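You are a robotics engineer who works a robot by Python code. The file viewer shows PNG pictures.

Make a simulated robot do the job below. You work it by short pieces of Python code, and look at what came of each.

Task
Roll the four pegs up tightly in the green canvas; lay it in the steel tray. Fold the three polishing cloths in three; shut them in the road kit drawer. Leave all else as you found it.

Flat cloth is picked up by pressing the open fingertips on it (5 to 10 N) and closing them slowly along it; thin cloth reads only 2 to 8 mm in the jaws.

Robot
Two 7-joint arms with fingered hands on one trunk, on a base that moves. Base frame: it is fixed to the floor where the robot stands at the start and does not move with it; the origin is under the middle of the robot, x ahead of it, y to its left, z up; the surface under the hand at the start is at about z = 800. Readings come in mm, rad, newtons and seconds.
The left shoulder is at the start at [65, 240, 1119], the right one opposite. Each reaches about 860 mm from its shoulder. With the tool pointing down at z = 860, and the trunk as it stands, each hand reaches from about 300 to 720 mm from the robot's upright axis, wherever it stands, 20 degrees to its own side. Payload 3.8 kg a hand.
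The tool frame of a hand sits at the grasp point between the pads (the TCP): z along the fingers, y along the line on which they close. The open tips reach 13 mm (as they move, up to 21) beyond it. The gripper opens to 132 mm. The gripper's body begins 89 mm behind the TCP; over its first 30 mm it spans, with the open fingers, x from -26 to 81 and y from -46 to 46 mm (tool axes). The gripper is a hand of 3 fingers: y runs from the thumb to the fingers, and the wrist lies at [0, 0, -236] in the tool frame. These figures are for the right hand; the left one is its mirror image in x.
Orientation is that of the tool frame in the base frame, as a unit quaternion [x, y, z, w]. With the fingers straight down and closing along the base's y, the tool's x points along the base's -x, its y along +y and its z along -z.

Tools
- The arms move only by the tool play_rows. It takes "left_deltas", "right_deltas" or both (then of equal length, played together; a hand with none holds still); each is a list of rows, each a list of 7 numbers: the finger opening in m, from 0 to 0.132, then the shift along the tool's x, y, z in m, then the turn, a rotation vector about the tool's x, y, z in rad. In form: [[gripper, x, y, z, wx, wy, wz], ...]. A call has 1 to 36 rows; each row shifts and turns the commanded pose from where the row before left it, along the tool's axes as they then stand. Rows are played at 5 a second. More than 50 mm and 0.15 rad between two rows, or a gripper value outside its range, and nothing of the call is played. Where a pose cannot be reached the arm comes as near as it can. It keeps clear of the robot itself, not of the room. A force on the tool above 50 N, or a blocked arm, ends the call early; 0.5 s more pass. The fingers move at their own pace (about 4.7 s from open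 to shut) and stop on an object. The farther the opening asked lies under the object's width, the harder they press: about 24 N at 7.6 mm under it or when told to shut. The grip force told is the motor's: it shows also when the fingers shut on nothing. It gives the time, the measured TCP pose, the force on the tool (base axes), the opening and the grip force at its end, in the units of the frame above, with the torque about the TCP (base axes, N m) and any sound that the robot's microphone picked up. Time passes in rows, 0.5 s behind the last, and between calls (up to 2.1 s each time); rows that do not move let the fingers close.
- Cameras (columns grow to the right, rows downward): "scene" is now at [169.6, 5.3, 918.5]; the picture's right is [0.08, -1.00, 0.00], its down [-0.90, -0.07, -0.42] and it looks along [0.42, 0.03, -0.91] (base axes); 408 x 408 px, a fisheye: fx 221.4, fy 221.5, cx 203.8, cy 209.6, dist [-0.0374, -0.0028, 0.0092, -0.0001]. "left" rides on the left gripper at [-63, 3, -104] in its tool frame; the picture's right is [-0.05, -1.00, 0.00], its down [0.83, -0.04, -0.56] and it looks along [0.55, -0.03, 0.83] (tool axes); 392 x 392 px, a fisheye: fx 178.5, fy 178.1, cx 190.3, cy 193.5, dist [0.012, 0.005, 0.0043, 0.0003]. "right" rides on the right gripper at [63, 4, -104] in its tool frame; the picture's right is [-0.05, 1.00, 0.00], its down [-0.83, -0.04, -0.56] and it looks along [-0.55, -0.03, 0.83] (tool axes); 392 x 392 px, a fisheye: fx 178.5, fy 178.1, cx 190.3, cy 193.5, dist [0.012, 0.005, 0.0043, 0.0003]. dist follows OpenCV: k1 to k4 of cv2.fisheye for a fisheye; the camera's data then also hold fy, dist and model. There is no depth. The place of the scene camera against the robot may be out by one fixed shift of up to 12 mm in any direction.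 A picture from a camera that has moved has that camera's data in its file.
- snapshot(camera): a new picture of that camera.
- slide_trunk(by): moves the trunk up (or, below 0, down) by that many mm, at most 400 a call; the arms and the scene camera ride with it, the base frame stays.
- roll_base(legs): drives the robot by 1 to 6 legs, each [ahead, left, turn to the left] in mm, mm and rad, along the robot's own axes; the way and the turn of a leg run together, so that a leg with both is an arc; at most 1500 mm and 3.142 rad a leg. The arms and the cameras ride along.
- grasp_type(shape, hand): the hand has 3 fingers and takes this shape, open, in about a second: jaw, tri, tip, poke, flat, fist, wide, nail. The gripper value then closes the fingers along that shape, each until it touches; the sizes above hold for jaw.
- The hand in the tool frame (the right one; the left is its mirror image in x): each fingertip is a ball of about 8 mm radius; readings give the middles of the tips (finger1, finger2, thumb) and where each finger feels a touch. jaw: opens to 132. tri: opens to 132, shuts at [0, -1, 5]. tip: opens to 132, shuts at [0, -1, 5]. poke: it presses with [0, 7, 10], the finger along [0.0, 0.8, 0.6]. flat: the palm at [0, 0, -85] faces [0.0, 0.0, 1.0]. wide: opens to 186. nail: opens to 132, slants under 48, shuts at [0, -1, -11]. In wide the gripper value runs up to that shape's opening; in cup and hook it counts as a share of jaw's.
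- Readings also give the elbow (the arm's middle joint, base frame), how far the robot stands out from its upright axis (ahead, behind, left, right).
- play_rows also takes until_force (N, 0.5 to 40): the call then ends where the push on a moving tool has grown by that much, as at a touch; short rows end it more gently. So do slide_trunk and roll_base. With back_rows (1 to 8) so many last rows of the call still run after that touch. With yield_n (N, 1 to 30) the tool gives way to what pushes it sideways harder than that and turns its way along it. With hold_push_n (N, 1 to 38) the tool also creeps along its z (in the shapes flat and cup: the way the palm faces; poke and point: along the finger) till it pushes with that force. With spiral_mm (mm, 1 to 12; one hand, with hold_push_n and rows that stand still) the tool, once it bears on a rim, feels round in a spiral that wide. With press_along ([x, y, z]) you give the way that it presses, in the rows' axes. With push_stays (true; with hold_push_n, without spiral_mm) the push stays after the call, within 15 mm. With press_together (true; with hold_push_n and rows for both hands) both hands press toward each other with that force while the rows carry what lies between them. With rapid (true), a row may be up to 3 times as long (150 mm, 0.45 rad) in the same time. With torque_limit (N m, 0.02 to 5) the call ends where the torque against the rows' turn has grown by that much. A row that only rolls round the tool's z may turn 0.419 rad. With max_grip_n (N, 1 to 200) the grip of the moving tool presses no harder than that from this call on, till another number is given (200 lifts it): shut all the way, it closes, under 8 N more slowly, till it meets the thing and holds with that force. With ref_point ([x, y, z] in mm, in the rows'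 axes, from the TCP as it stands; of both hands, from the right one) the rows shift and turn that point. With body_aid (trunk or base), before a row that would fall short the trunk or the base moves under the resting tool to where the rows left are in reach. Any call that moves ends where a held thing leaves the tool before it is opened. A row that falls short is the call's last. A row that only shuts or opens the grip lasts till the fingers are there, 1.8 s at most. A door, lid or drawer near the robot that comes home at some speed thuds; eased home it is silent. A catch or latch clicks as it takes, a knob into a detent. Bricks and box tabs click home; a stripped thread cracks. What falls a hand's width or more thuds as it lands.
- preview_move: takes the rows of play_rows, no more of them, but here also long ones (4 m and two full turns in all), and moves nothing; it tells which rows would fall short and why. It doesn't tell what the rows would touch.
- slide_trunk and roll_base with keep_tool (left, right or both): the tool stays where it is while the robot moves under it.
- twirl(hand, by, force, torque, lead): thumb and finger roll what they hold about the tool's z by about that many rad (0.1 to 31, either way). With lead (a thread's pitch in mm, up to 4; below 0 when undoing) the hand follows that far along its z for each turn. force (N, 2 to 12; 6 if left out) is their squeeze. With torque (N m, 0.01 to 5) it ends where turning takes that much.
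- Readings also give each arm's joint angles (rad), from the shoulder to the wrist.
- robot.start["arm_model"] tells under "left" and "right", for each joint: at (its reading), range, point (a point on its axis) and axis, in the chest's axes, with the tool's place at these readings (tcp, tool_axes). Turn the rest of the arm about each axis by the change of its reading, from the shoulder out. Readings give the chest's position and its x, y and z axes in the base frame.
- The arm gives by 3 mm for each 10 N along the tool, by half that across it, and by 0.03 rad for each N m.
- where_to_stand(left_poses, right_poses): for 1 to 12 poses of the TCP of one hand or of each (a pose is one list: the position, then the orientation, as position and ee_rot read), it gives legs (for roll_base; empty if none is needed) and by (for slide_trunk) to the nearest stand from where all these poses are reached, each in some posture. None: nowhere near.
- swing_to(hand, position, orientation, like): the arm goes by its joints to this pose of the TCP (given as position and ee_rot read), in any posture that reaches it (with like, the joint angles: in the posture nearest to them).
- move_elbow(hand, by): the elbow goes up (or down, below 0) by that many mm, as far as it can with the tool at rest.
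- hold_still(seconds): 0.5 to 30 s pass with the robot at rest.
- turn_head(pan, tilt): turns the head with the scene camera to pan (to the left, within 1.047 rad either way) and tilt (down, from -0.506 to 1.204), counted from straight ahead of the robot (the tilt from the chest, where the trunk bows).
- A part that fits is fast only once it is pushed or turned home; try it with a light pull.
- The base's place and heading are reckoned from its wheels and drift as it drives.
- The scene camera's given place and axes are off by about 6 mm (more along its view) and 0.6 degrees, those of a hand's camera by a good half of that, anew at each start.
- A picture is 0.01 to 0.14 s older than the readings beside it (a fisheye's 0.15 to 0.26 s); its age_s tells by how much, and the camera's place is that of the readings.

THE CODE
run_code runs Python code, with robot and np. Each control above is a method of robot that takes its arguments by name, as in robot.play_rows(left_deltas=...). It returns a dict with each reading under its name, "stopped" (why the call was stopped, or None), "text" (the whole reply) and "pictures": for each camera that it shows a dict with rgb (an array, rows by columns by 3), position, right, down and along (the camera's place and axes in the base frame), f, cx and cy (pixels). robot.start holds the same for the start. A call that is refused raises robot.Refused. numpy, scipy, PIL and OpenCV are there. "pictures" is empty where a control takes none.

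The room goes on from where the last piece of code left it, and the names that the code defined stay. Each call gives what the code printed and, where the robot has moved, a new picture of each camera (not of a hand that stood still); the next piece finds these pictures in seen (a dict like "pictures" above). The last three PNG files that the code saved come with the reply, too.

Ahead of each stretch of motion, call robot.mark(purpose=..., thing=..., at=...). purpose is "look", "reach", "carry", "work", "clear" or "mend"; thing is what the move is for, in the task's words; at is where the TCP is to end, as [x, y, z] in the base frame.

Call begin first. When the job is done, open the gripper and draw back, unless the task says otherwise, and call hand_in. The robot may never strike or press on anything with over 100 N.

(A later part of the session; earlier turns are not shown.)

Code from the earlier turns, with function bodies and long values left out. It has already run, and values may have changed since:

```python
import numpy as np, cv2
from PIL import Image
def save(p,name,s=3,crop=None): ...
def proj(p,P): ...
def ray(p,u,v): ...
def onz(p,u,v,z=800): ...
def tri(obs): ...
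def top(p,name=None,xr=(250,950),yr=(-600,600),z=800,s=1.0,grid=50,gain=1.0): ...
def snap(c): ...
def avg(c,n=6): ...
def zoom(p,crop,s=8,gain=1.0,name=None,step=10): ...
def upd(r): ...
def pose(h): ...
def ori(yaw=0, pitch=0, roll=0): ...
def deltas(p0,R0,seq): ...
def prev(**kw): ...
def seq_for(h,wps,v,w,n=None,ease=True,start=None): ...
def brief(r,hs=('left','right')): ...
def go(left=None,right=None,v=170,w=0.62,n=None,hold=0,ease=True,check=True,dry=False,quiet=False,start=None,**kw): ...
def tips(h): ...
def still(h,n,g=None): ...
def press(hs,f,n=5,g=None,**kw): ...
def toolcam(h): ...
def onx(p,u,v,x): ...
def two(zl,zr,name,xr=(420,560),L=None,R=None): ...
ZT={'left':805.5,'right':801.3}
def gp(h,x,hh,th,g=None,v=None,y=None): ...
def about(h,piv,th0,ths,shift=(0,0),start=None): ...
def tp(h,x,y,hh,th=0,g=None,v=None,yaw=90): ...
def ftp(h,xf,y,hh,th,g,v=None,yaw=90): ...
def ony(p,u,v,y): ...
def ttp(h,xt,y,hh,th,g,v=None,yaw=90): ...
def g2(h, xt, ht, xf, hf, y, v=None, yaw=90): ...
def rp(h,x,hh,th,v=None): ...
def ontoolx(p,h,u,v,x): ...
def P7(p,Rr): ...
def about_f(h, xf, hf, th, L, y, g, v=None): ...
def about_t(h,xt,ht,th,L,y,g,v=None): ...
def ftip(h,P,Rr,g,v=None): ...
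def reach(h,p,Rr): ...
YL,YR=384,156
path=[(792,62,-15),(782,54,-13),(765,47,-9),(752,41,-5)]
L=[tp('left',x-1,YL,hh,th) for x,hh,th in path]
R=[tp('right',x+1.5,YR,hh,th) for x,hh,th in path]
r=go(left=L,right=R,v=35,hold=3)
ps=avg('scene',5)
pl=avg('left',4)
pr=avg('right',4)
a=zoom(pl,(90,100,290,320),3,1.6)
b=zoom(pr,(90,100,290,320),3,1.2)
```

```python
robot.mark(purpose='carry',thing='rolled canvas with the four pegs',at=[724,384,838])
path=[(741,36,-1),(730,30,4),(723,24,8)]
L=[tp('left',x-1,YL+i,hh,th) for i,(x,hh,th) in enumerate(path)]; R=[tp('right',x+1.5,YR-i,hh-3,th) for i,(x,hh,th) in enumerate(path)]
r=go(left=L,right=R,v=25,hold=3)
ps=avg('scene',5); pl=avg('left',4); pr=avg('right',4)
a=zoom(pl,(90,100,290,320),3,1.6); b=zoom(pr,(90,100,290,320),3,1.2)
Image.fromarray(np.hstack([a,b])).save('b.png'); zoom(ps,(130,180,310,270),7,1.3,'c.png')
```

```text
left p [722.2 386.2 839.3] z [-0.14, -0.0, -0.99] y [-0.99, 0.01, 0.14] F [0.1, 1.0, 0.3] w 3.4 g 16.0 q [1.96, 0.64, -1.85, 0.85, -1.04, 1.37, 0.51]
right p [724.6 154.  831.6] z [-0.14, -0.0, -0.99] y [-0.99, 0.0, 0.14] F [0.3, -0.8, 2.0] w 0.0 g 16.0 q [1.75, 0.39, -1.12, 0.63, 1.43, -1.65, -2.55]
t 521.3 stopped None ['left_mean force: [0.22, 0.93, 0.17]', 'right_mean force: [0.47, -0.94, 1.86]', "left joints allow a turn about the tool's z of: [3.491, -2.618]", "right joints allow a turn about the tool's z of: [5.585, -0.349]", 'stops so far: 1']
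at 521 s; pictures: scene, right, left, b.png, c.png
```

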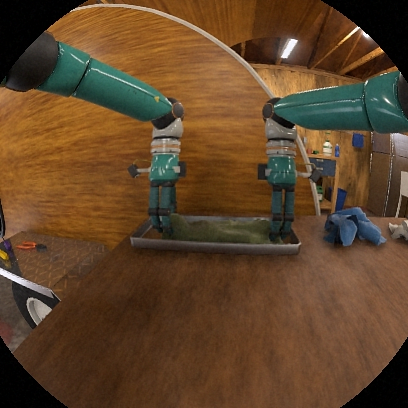

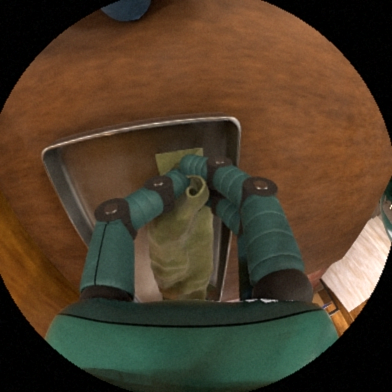

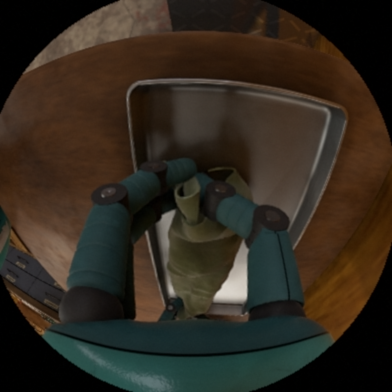

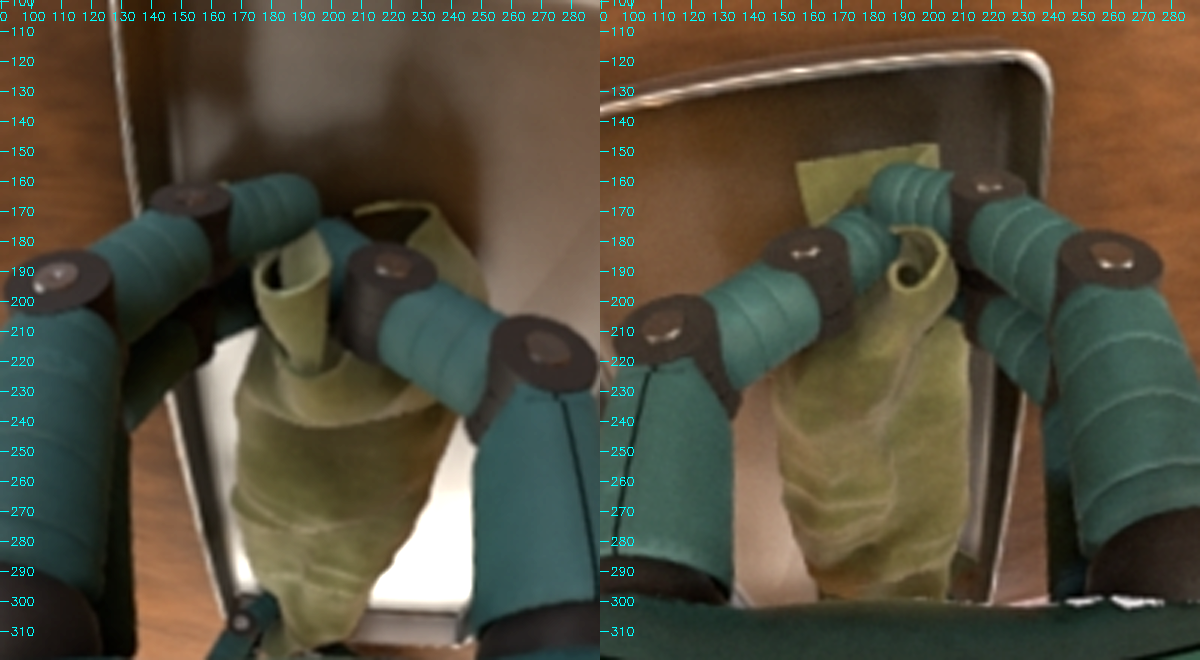

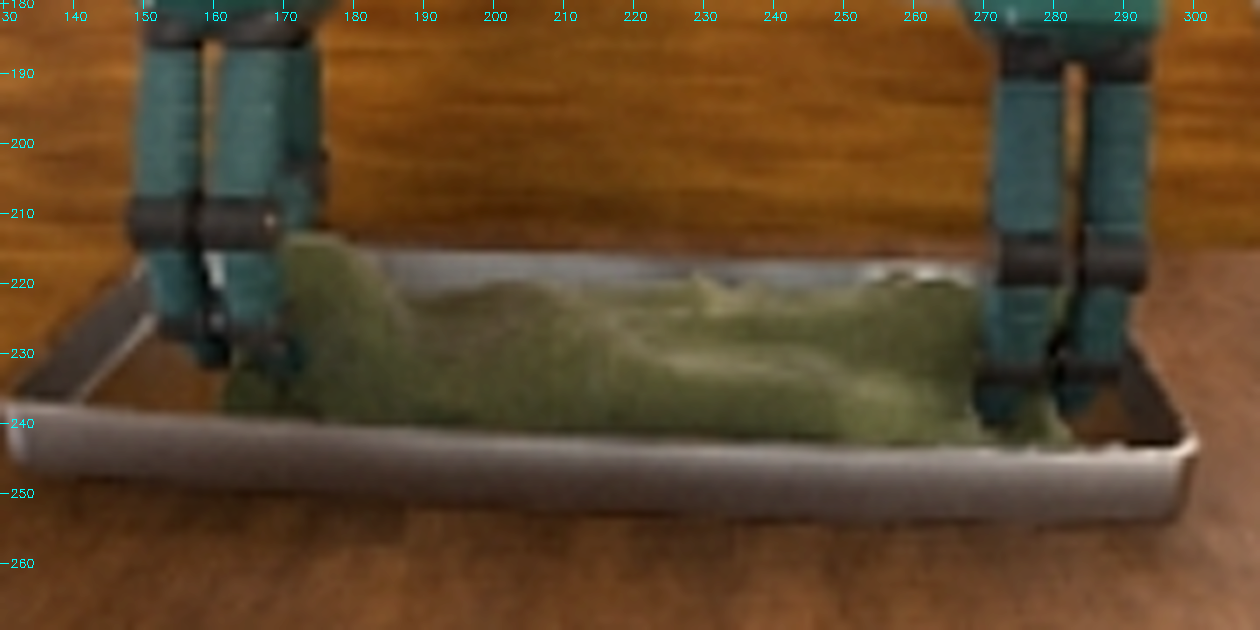

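```python
robot.mark(purpose='clear',thing='rolled canvas in the steel tray',at=[725,384,895])
L=[tp('left',724,387,25,8,14,6),tp('left',727,389,28,6,30,10),tp('left',729,390,44,3,42,35),tp('left',730,380,78,-4,60,70)]
R=[tp('right',726,153,23,8,14,6),tp('right',729,151,27,6,30,10),tp('right',731,150,44,3,42,35),tp('right',732,160,78,-4,60,70)]
r=go(left=L,right=R,hold=2)
ps=avg('scene',6); pl=avg('left',6); pr=avg('right',6)
a=top(pl,None,xr=(670,810),yr=(110,430),z=826,s=3.8,grid=20,gain=1.6); b=top(pr,None,xr=(670,810),yr=(110,430),z=821,s=3.8,grid=20,gain=1.2)
Image.fromarray(np.vstack([a,b])).save('a.png')
a=zoom(pl,(110,110,270,300),3.6,1.6); b=zoom(pr,(110,110,270,300),3.6,1.2)
Image.fromarray(np.hstack([a,b])).save('b.png'); zoom(ps,(130,180,310,270),7,1.3,'c.png')
```

```text
left p [729.8 380.  892.5] z [0.07, 0.01, -1.0] y [-1.0, -0.0, -0.07] F [0.1, 0.0, -0.1] w 58.8 g 0.0 q [2.11, 0.8, -1.88, 1.2, -1.18, 1.19, 0.74]
right p [732.  160.1 887.1] z [0.07, 0.0, -1.0] y [-1.0, 0.0, -0.07] F [-0.1, -0.6, -0.1] w 58.8 g 0.0 q [1.77, 0.58, -1.12, 1.06, 1.38, -1.59, -2.3]
t 525.0 stopped None ['left_mean force: [0.1, -0.03, -0.08]', 'right_mean force: [-0.02, -0.42, -0.15]', "left joints allow a turn about the tool's z of: [3.665, -2.443]", "right joints allow a turn about the tool's z of: [5.411, -0.698]", 'stops so far: 1']
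at 525 s; pictures: scene, right, left, a.png, b.png, c.png
```

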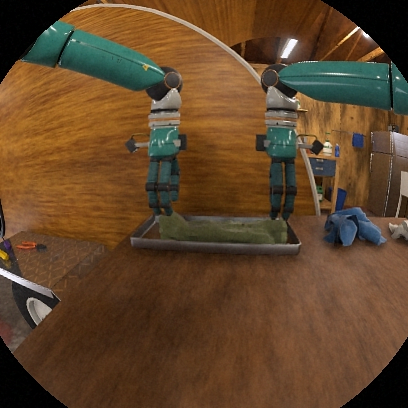

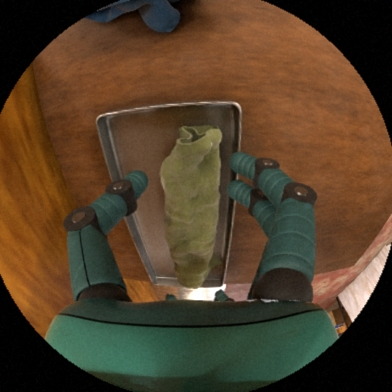

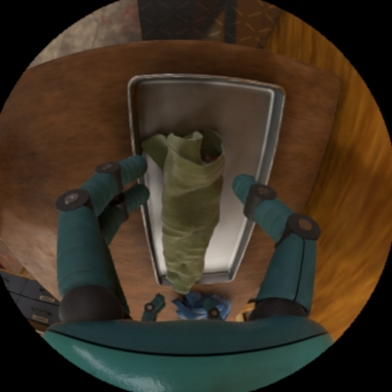

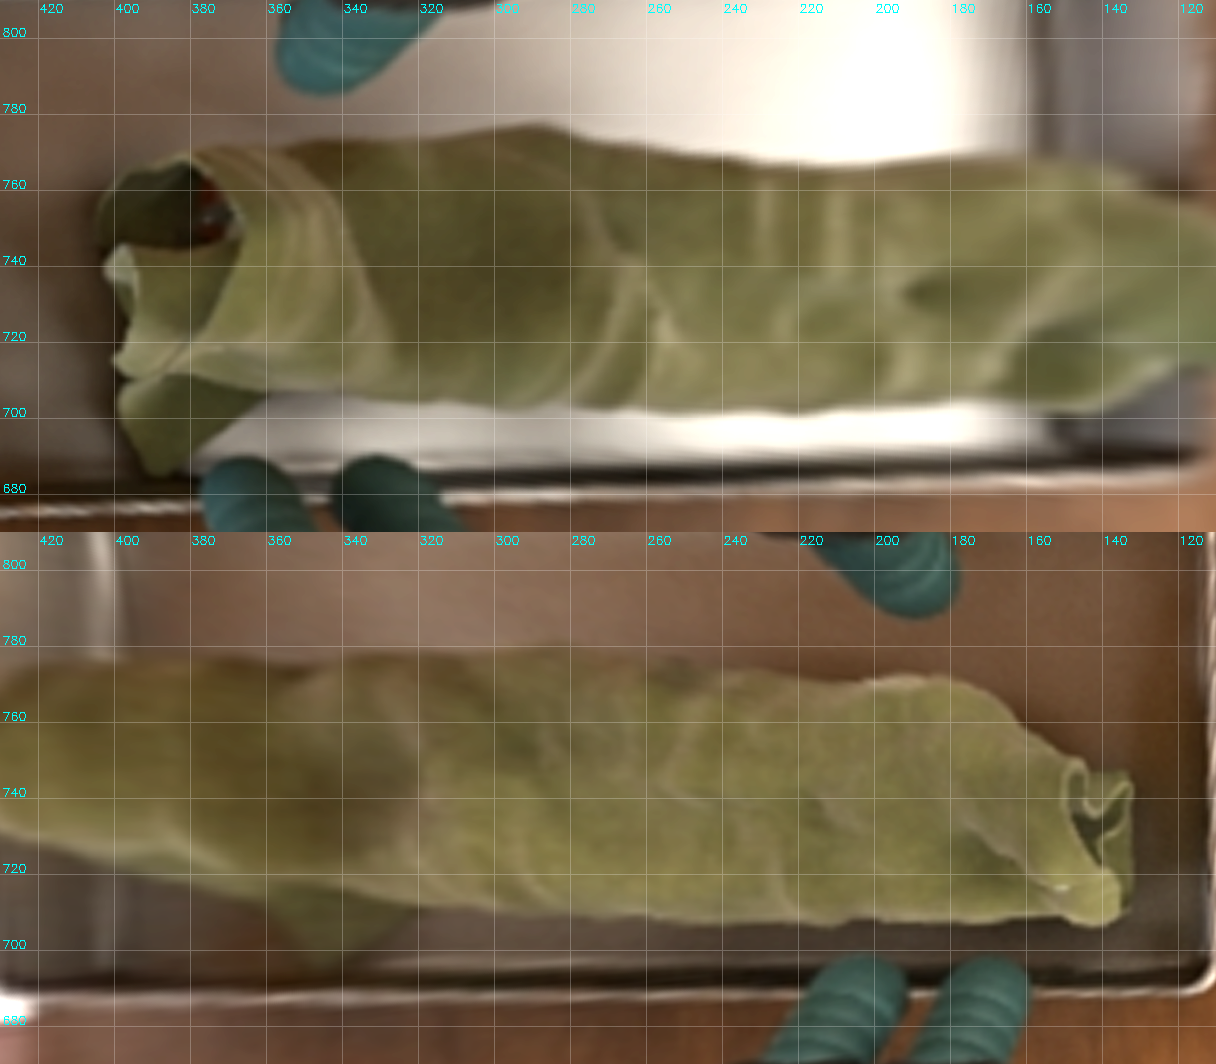

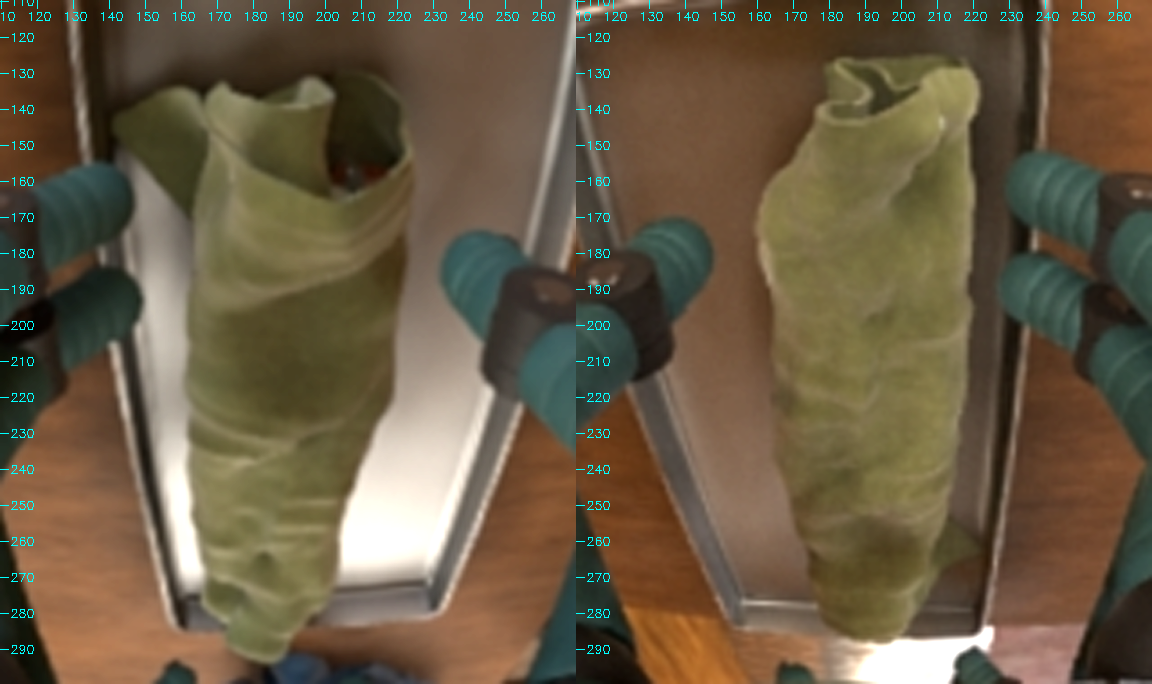

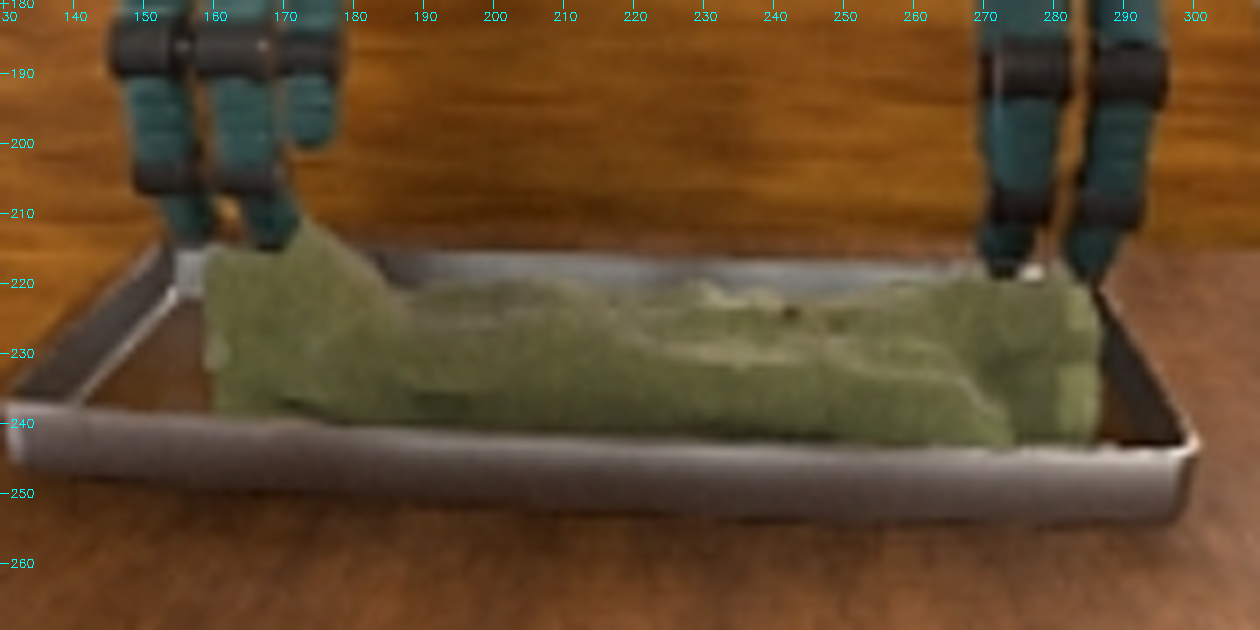

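```python
for nm,u,v,x in [('left loop',172,211,735),('mid top',200,221,745),('mid top2',215,220.5,745),('mid3',235,221,760),('right top',265,220,740),('near rim',215,241.5,682),('near foot',215,251.5,682),('far rim',215,216,828)]:
    print(nm,np.round(onx(ps,u,v,x),1))
pl=avg('left',12); pr=avg('right',12)
zoom(pl,(135,115,240,200),10,2.2,'a.png'); zoom(pr,(150,110,240,190),10,1.4,'b.png')
for z in (815,825,835,845): print(z,np.round(onz(pl,206,160,z),0),np.round(onz(pl,213,158,z),0),np.round(onz(pl,202,160,z),0))
```

```text
left loop [735.  378.5 863.5]
mid top [745.  321.4 841.2]
mid top2 [745.  289.9 844. ]
mid3 [760.  248.6 839.6]
right top [740.  187.1 852. ]
near rim [682.  282.9 826. ]
near foot [682.  282.4 805.2]
far rim [828.  298.4 825.5]
815 [754. 368. 815.] [761. 370. 815.] [749. 367. 815.]
825 [752. 372. 825.] [759. 374. 825.] [748. 372. 825.]
835 [750. 376. 835.] [757. 378. 835.] [746. 376. 835.]
845 [748. 380. 845.] [754. 382. 845.] [744. 380. 845.]
at 525 s; pictures: a.png, b.png
```

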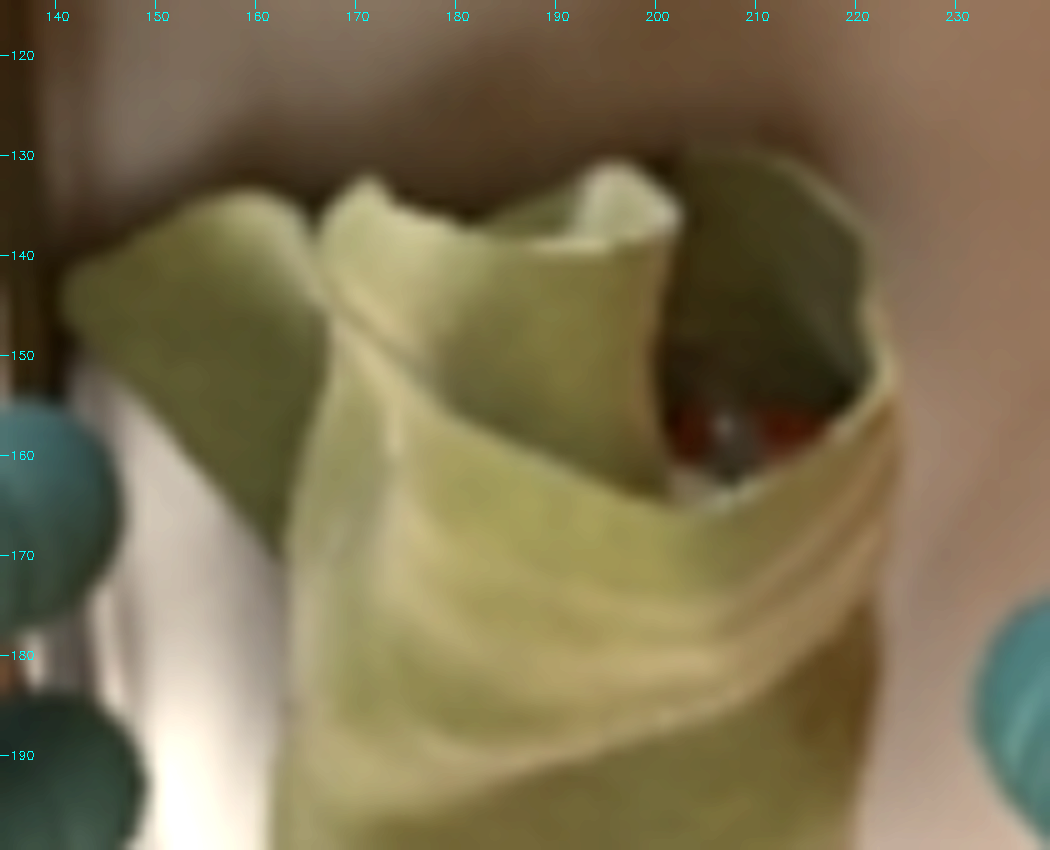

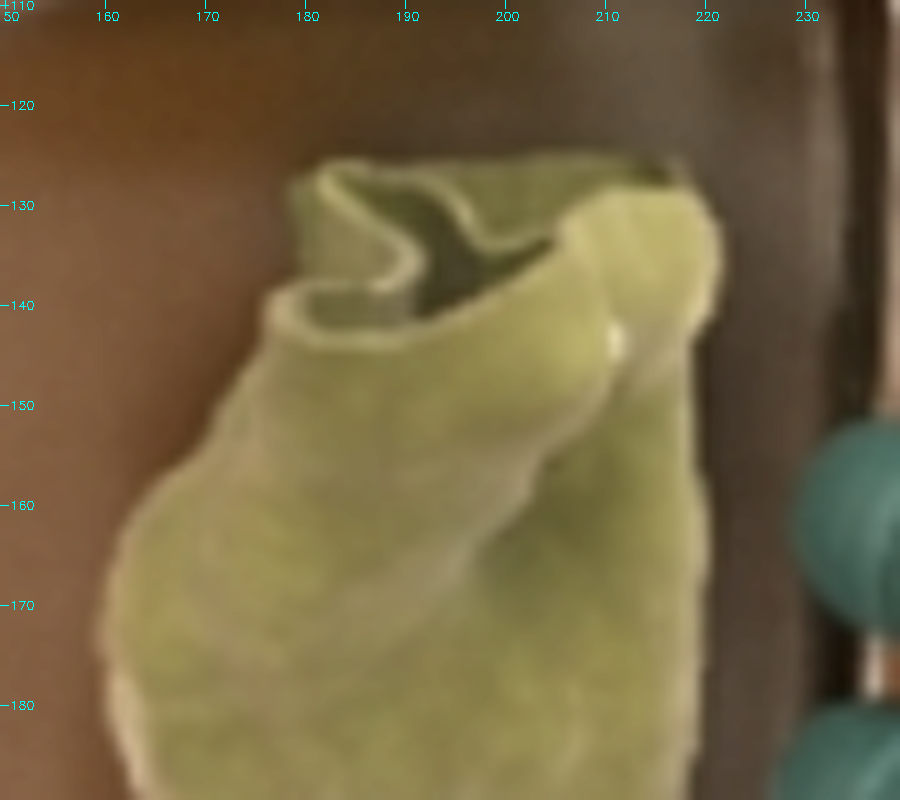

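```python
Rq=ori(-5,-13)
def pushp(x,hh,g=110,v=None,y=277):
    # x,hh: centre of the thumb tip / near finger line
    c=np.array([x+5.5,y,ZT['left']+hh+1.2]); p=c-Rq.apply([0,0,4.5])
    return (p,Rq,g) if v is None else (p,Rq,g,v)
L=[tp('left',752,335,84,-9,88,yaw=45),pushp(787,62),pushp(789,42)]
R=[([732,110,885],ori(90,-8,15),66),([738,72,862],ori(90,-12,36),72)]
go(left=L+[pushp(788,10),pushp(745,10)],right=R,dry=True)
robot.mark(purpose='reach',thing='far side of the rolled canvas',at=[793,277,858])
r=go(left=L,right=R,hold=1)
print(tips('left'))
pl=avg('left',5); pr=avg('right',8)
top(pl,'a.png',xr=(670,850),yr=(110,430),z=822,s=3.8,grid=20,gain=1.6); save(pr,'b.png',2.6)
```

```text
PREVIEW n=19: every row is in reach
left p [792.5 276.7 858.3] z [0.22, -0.01, -0.97] y [0.09, 1.0, 0.01] F [0.2, -0.6, 0.1] w 110.9 g 0.0 q [1.98, 0.44, -1.74, 0.78, -1.35, 1.15, -0.92]
right p [737.9  71.7 862.2] z [0.17, 0.58, -0.79] y [-0.98, 0.0, -0.2] F [-0.9, -1.0, -0.4] w 71.1 g 0.1 q [1.31, 0.93, -0.75, 1.27, 1.7, -1.2, -2.76]
t 528.9 stopped None ["left joints allow a turn about the tool's z of: [2.094, -4.014]", "right joints allow a turn about the tool's z of: [6.283, -0.175]", 'stops so far: 1']
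[[811.  338.5 856.3]
 [787.7 340.4 850.5]
 [787.8 212.3 854. ]]
at 529 s; pictures: scene, right, left, a.png, b.png
```

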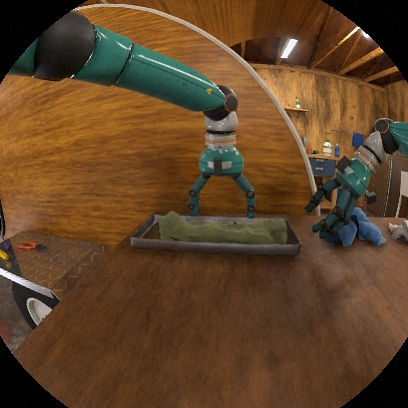

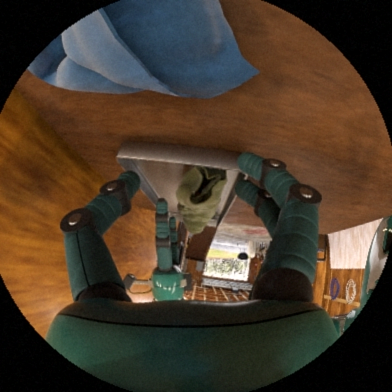

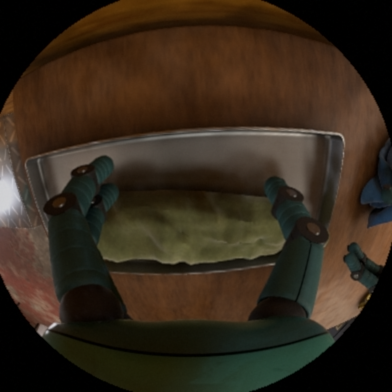

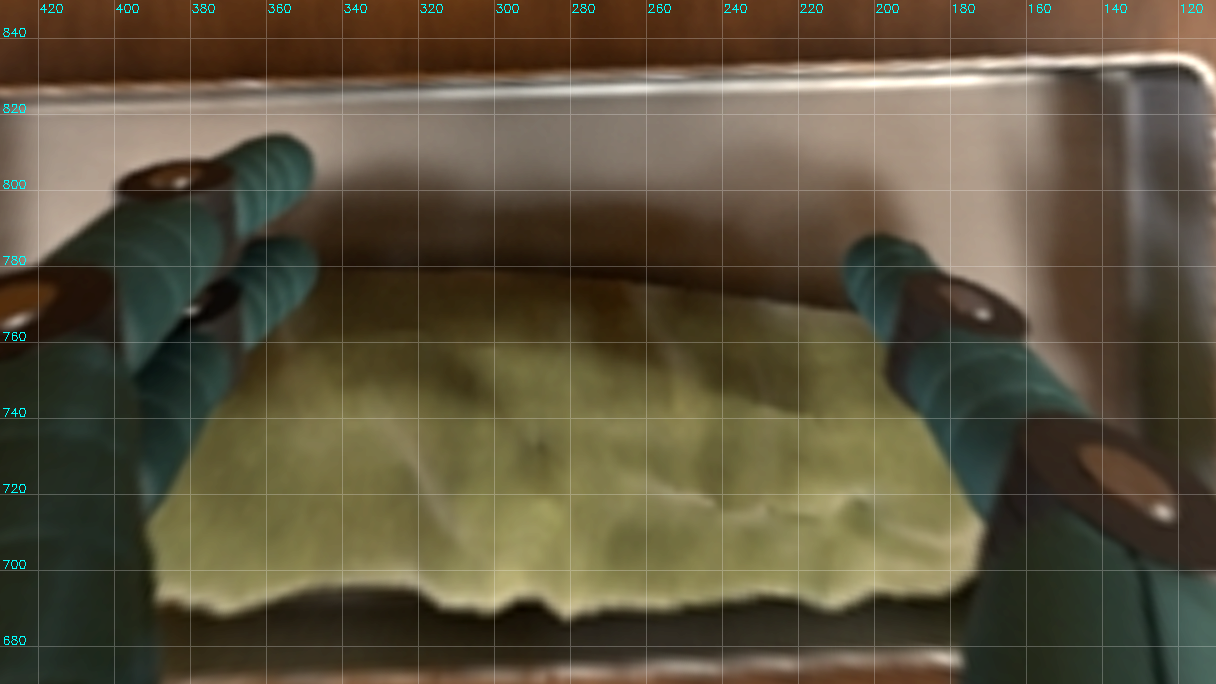

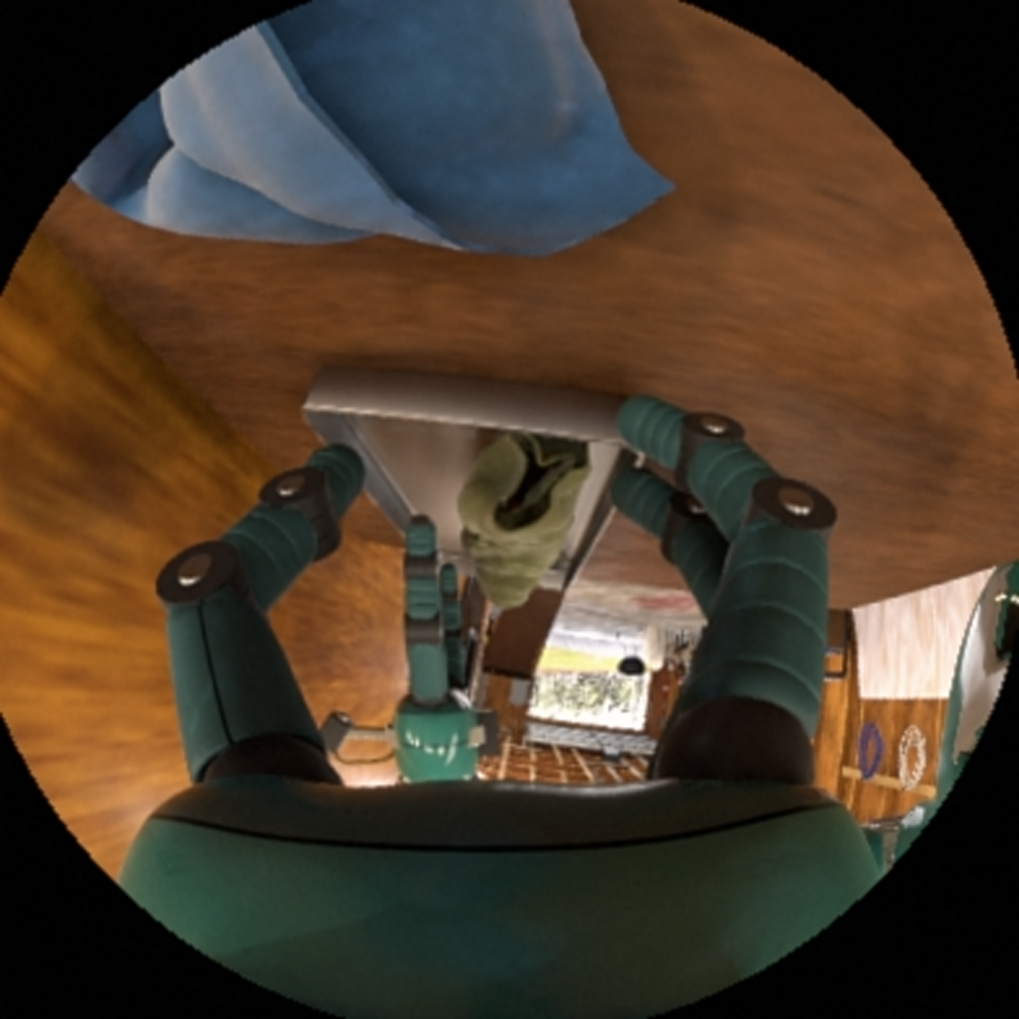

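```python
def endview(p,name,crop=(160,150,250,245),s=9):
    im=np.ascontiguousarray(p['rgb'][crop[1]:crop[3],crop[0]:crop[2]])
    im=np.rot90((np.clip(cv2.resize(im,None,fx=s,fy=s,interpolation=cv2.INTER_CUBIC).astype(float)/255,0,1)**0.6*255).astype(np.uint8),2)
    if name: Image.fromarray(im).save(name)
    return im
e0=endview(pr,None,s=6)
robot.mark(purpose='work',thing='tighten the rolled canvas',at=[771,277,826])
r=go(left=[pushp(788.5,22),pushp(788,10.5,v=35),pushp(782,9.8,v=15),pushp(765,9.8,v=15)],v=45,hold=3)
print(tips('left'))
pl=avg('left',5); pr=avg('right',8); ps=avg('scene',4)
top(pl,'a.png',xr=(670,850),yr=(110,430),z=822,s=3.8,grid=20,gain=1.6)
Image.fromarray(np.hstack([e0,endview(pr,None,s=6)])).save('b.png'); zoom(ps,(130,180,310,270),7,1.3,'c.png')
```

```text
left p [770.3 277.2 826.5] z [0.23, 0.01, -0.97] y [0.08, 1.0, 0.03] F [0.9, -0.8, 0.5] w 110.9 g 0.1 q [1.96, 0.48, -1.78, 0.94, -1.41, 1.09, -0.78]
t 532.6 stopped None ['left_mean force: [0.74, -0.81, 0.33]', 'right_mean force: [-0.75, -0.86, -0.31]', "left joints allow a turn about the tool's z of: [2.094, -3.84]", 'stops so far: 1']
[[788.1 339.2 825.2]
 [764.7 340.9 819.4]
 [766.1 213.3 820.3]]
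at 534 s; pictures: scene, left, a.png, b.png, c.png
```

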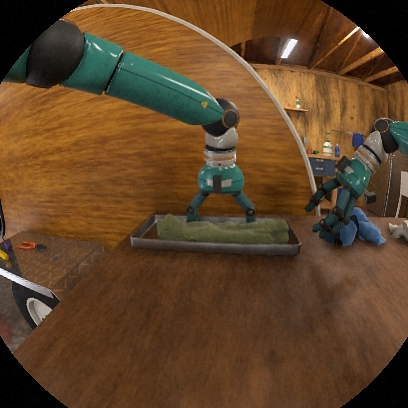

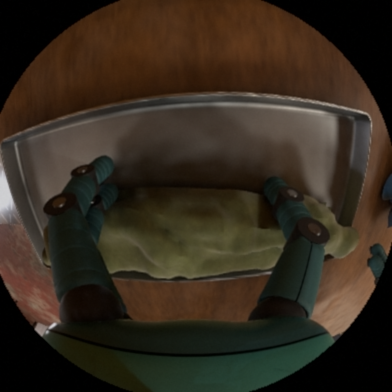

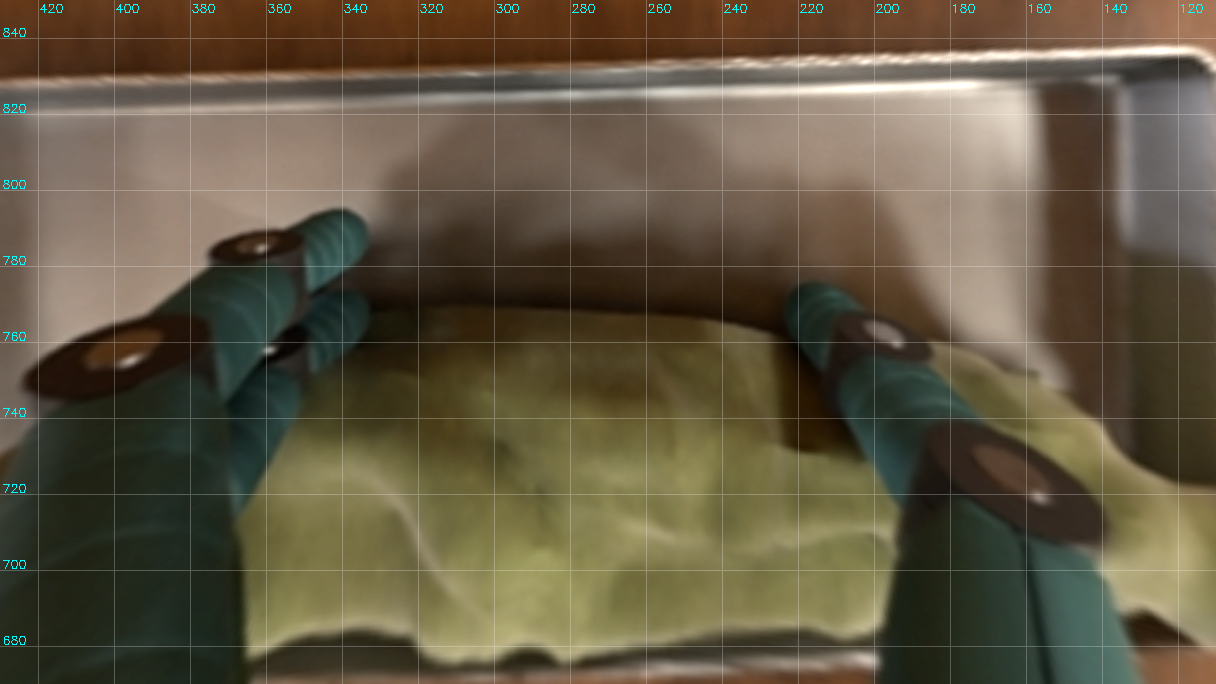

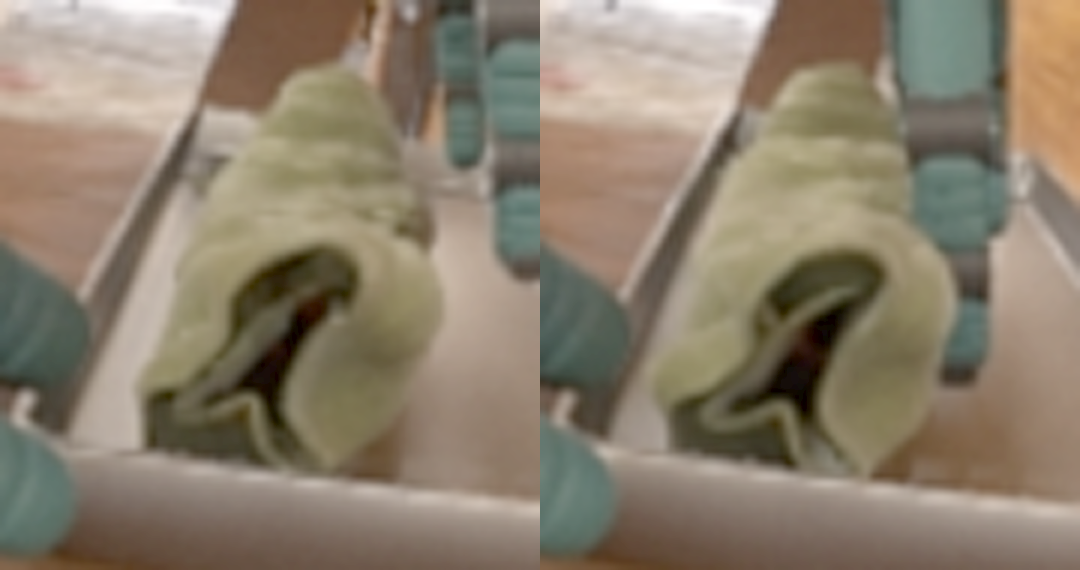

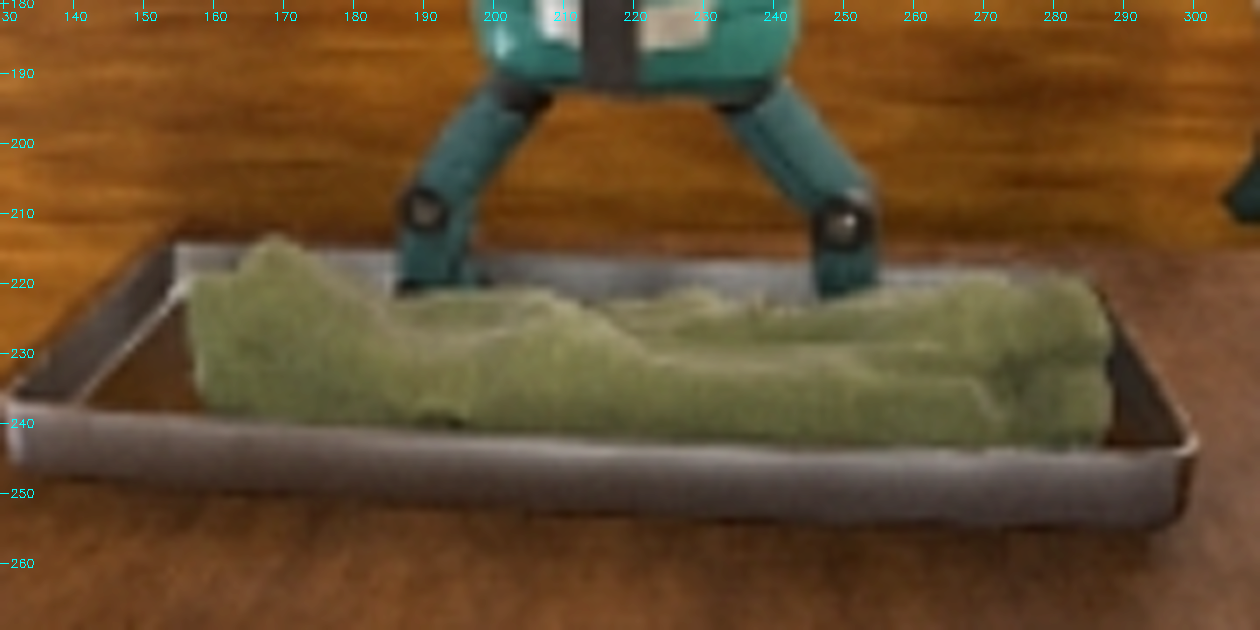

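```python
robot.mark(purpose='work',thing='tighten the rolled canvas',at=[745,277,826])
e0=endview(pr,None,s=6)
r=go(left=[pushp(752,9.8),pushp(740,9.8)],v=16,hold=3)
print(tips('left'))
pl=avg('left',5); pr=avg('right',8); ps=avg('scene',4)
top(pl,'a.png',xr=(660,840),yr=(110,430),z=822,s=3.8,grid=20,gain=1.6)
Image.fromarray(np.hstack([e0,endview(pr,None,s=6)])).save('b.png'); zoom(ps,(130,180,310,270),7,1.3,'c.png')
```

```text
left p [744.5 277.7 826. ] z [0.23, -0.0, -0.97] y [0.09, 1.0, 0.02] F [2.2, -0.9, 1.6] w 111.2 g 0.1 q [2.0, 0.56, -1.82, 1.14, -1.43, 1.03, -0.66]
t 537.7 stopped None ['left_mean force: [2.26, -0.98, 1.19]', 'right_mean force: [-0.68, -0.92, -0.42]', "left joints allow a turn about the tool's z of: [2.269, -4.014]", 'stops so far: 1']
[[762.7 339.6 824.1]
 [739.4 341.1 819.4]
 [739.8 213.7 820.3]]
at 538 s; pictures: scene, left, a.png, b.png, c.png
```

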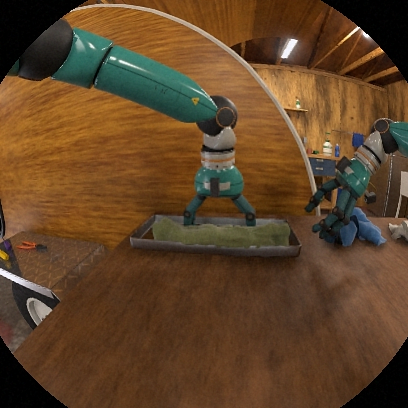

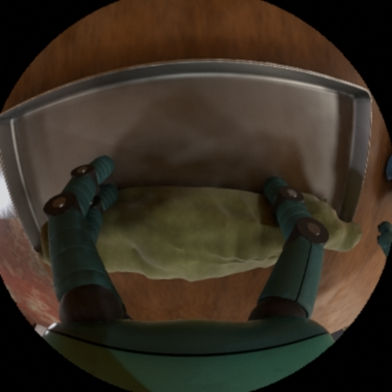

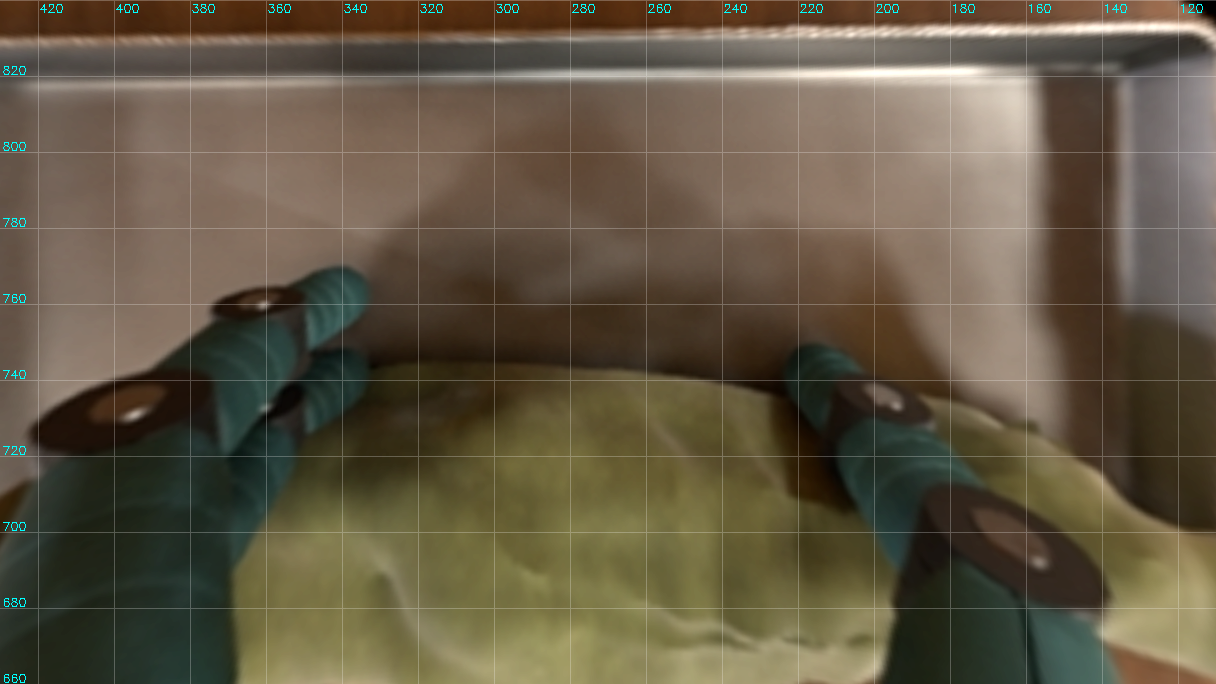

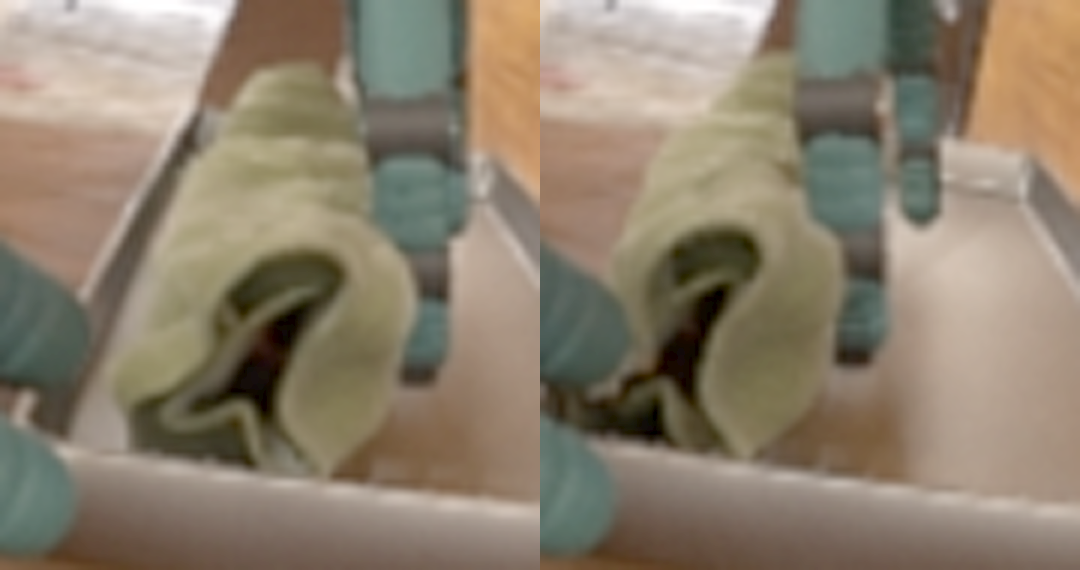

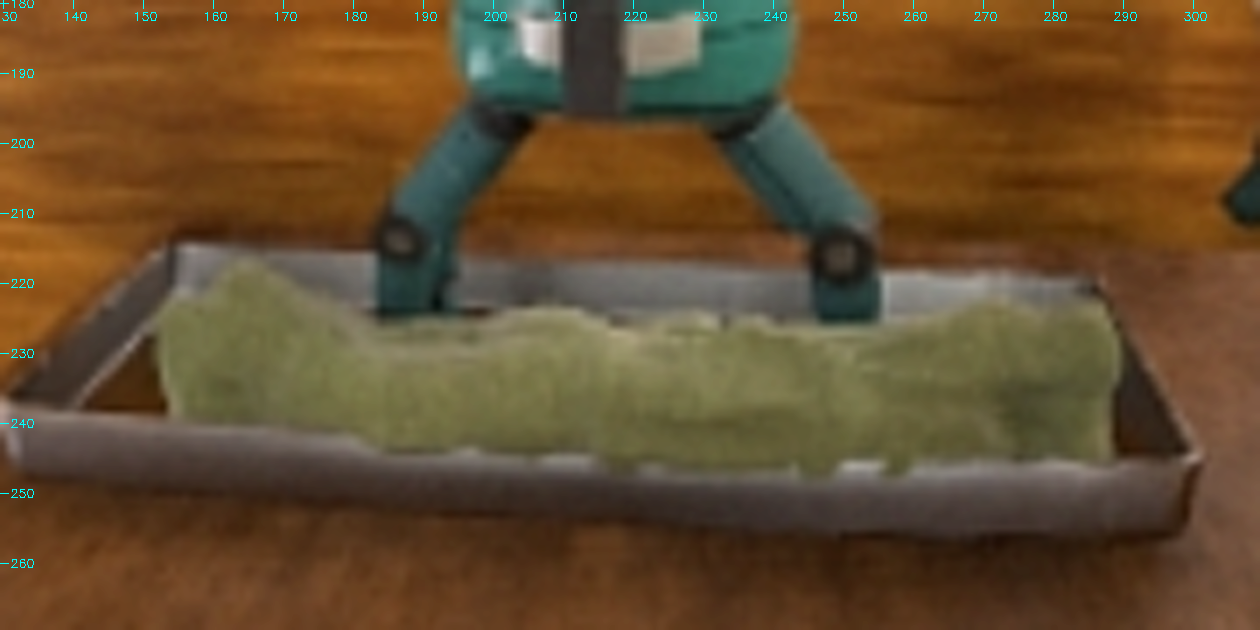

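```python
robot.mark(purpose='clear',thing='rolled canvas in the steel tray',at=[690,300,915])
e0=endview(pr,None,s=6)
r=go(left=[pushp(748,13,v=25),pushp(750,40,v=60),tp('left',725,300,85,-8,110,yaw=30,v=120),tp('left',710,345,95,-3,100,yaw=90)],hold=2)
pl=avg('left',8); pr=avg('right',8); ps=avg('scene',4)
top(pl,'a.png',xr=(650,840),yr=(110,430),z=826,s=3.8,grid=20,gain=1.6)
Image.fromarray(np.hstack([e0,endview(pr,None,s=6)])).save('b.png'); zoom(ps,(130,180,310,270),7,1.3,'c.png')
```

```text
left p [709.3 344.3 909.2] z [0.05, 0.01, -1.0] y [-1.0, 0.0, -0.05] F [0.0, -0.2, 0.1] w 98.8 g 0.0 q [2.16, 0.76, -1.88, 1.25, -1.14, 1.22, 0.81]
t 542.2 stopped None ['left_mean force: [-0.08, -0.19, 0.19]', 'right_mean force: [-0.55, -0.83, -0.38]', "left joints allow a turn about the tool's z of: [3.84, -2.443]", 'stops so far: 1']
at 542 s; pictures: scene, left, a.png, b.png, c.png
```

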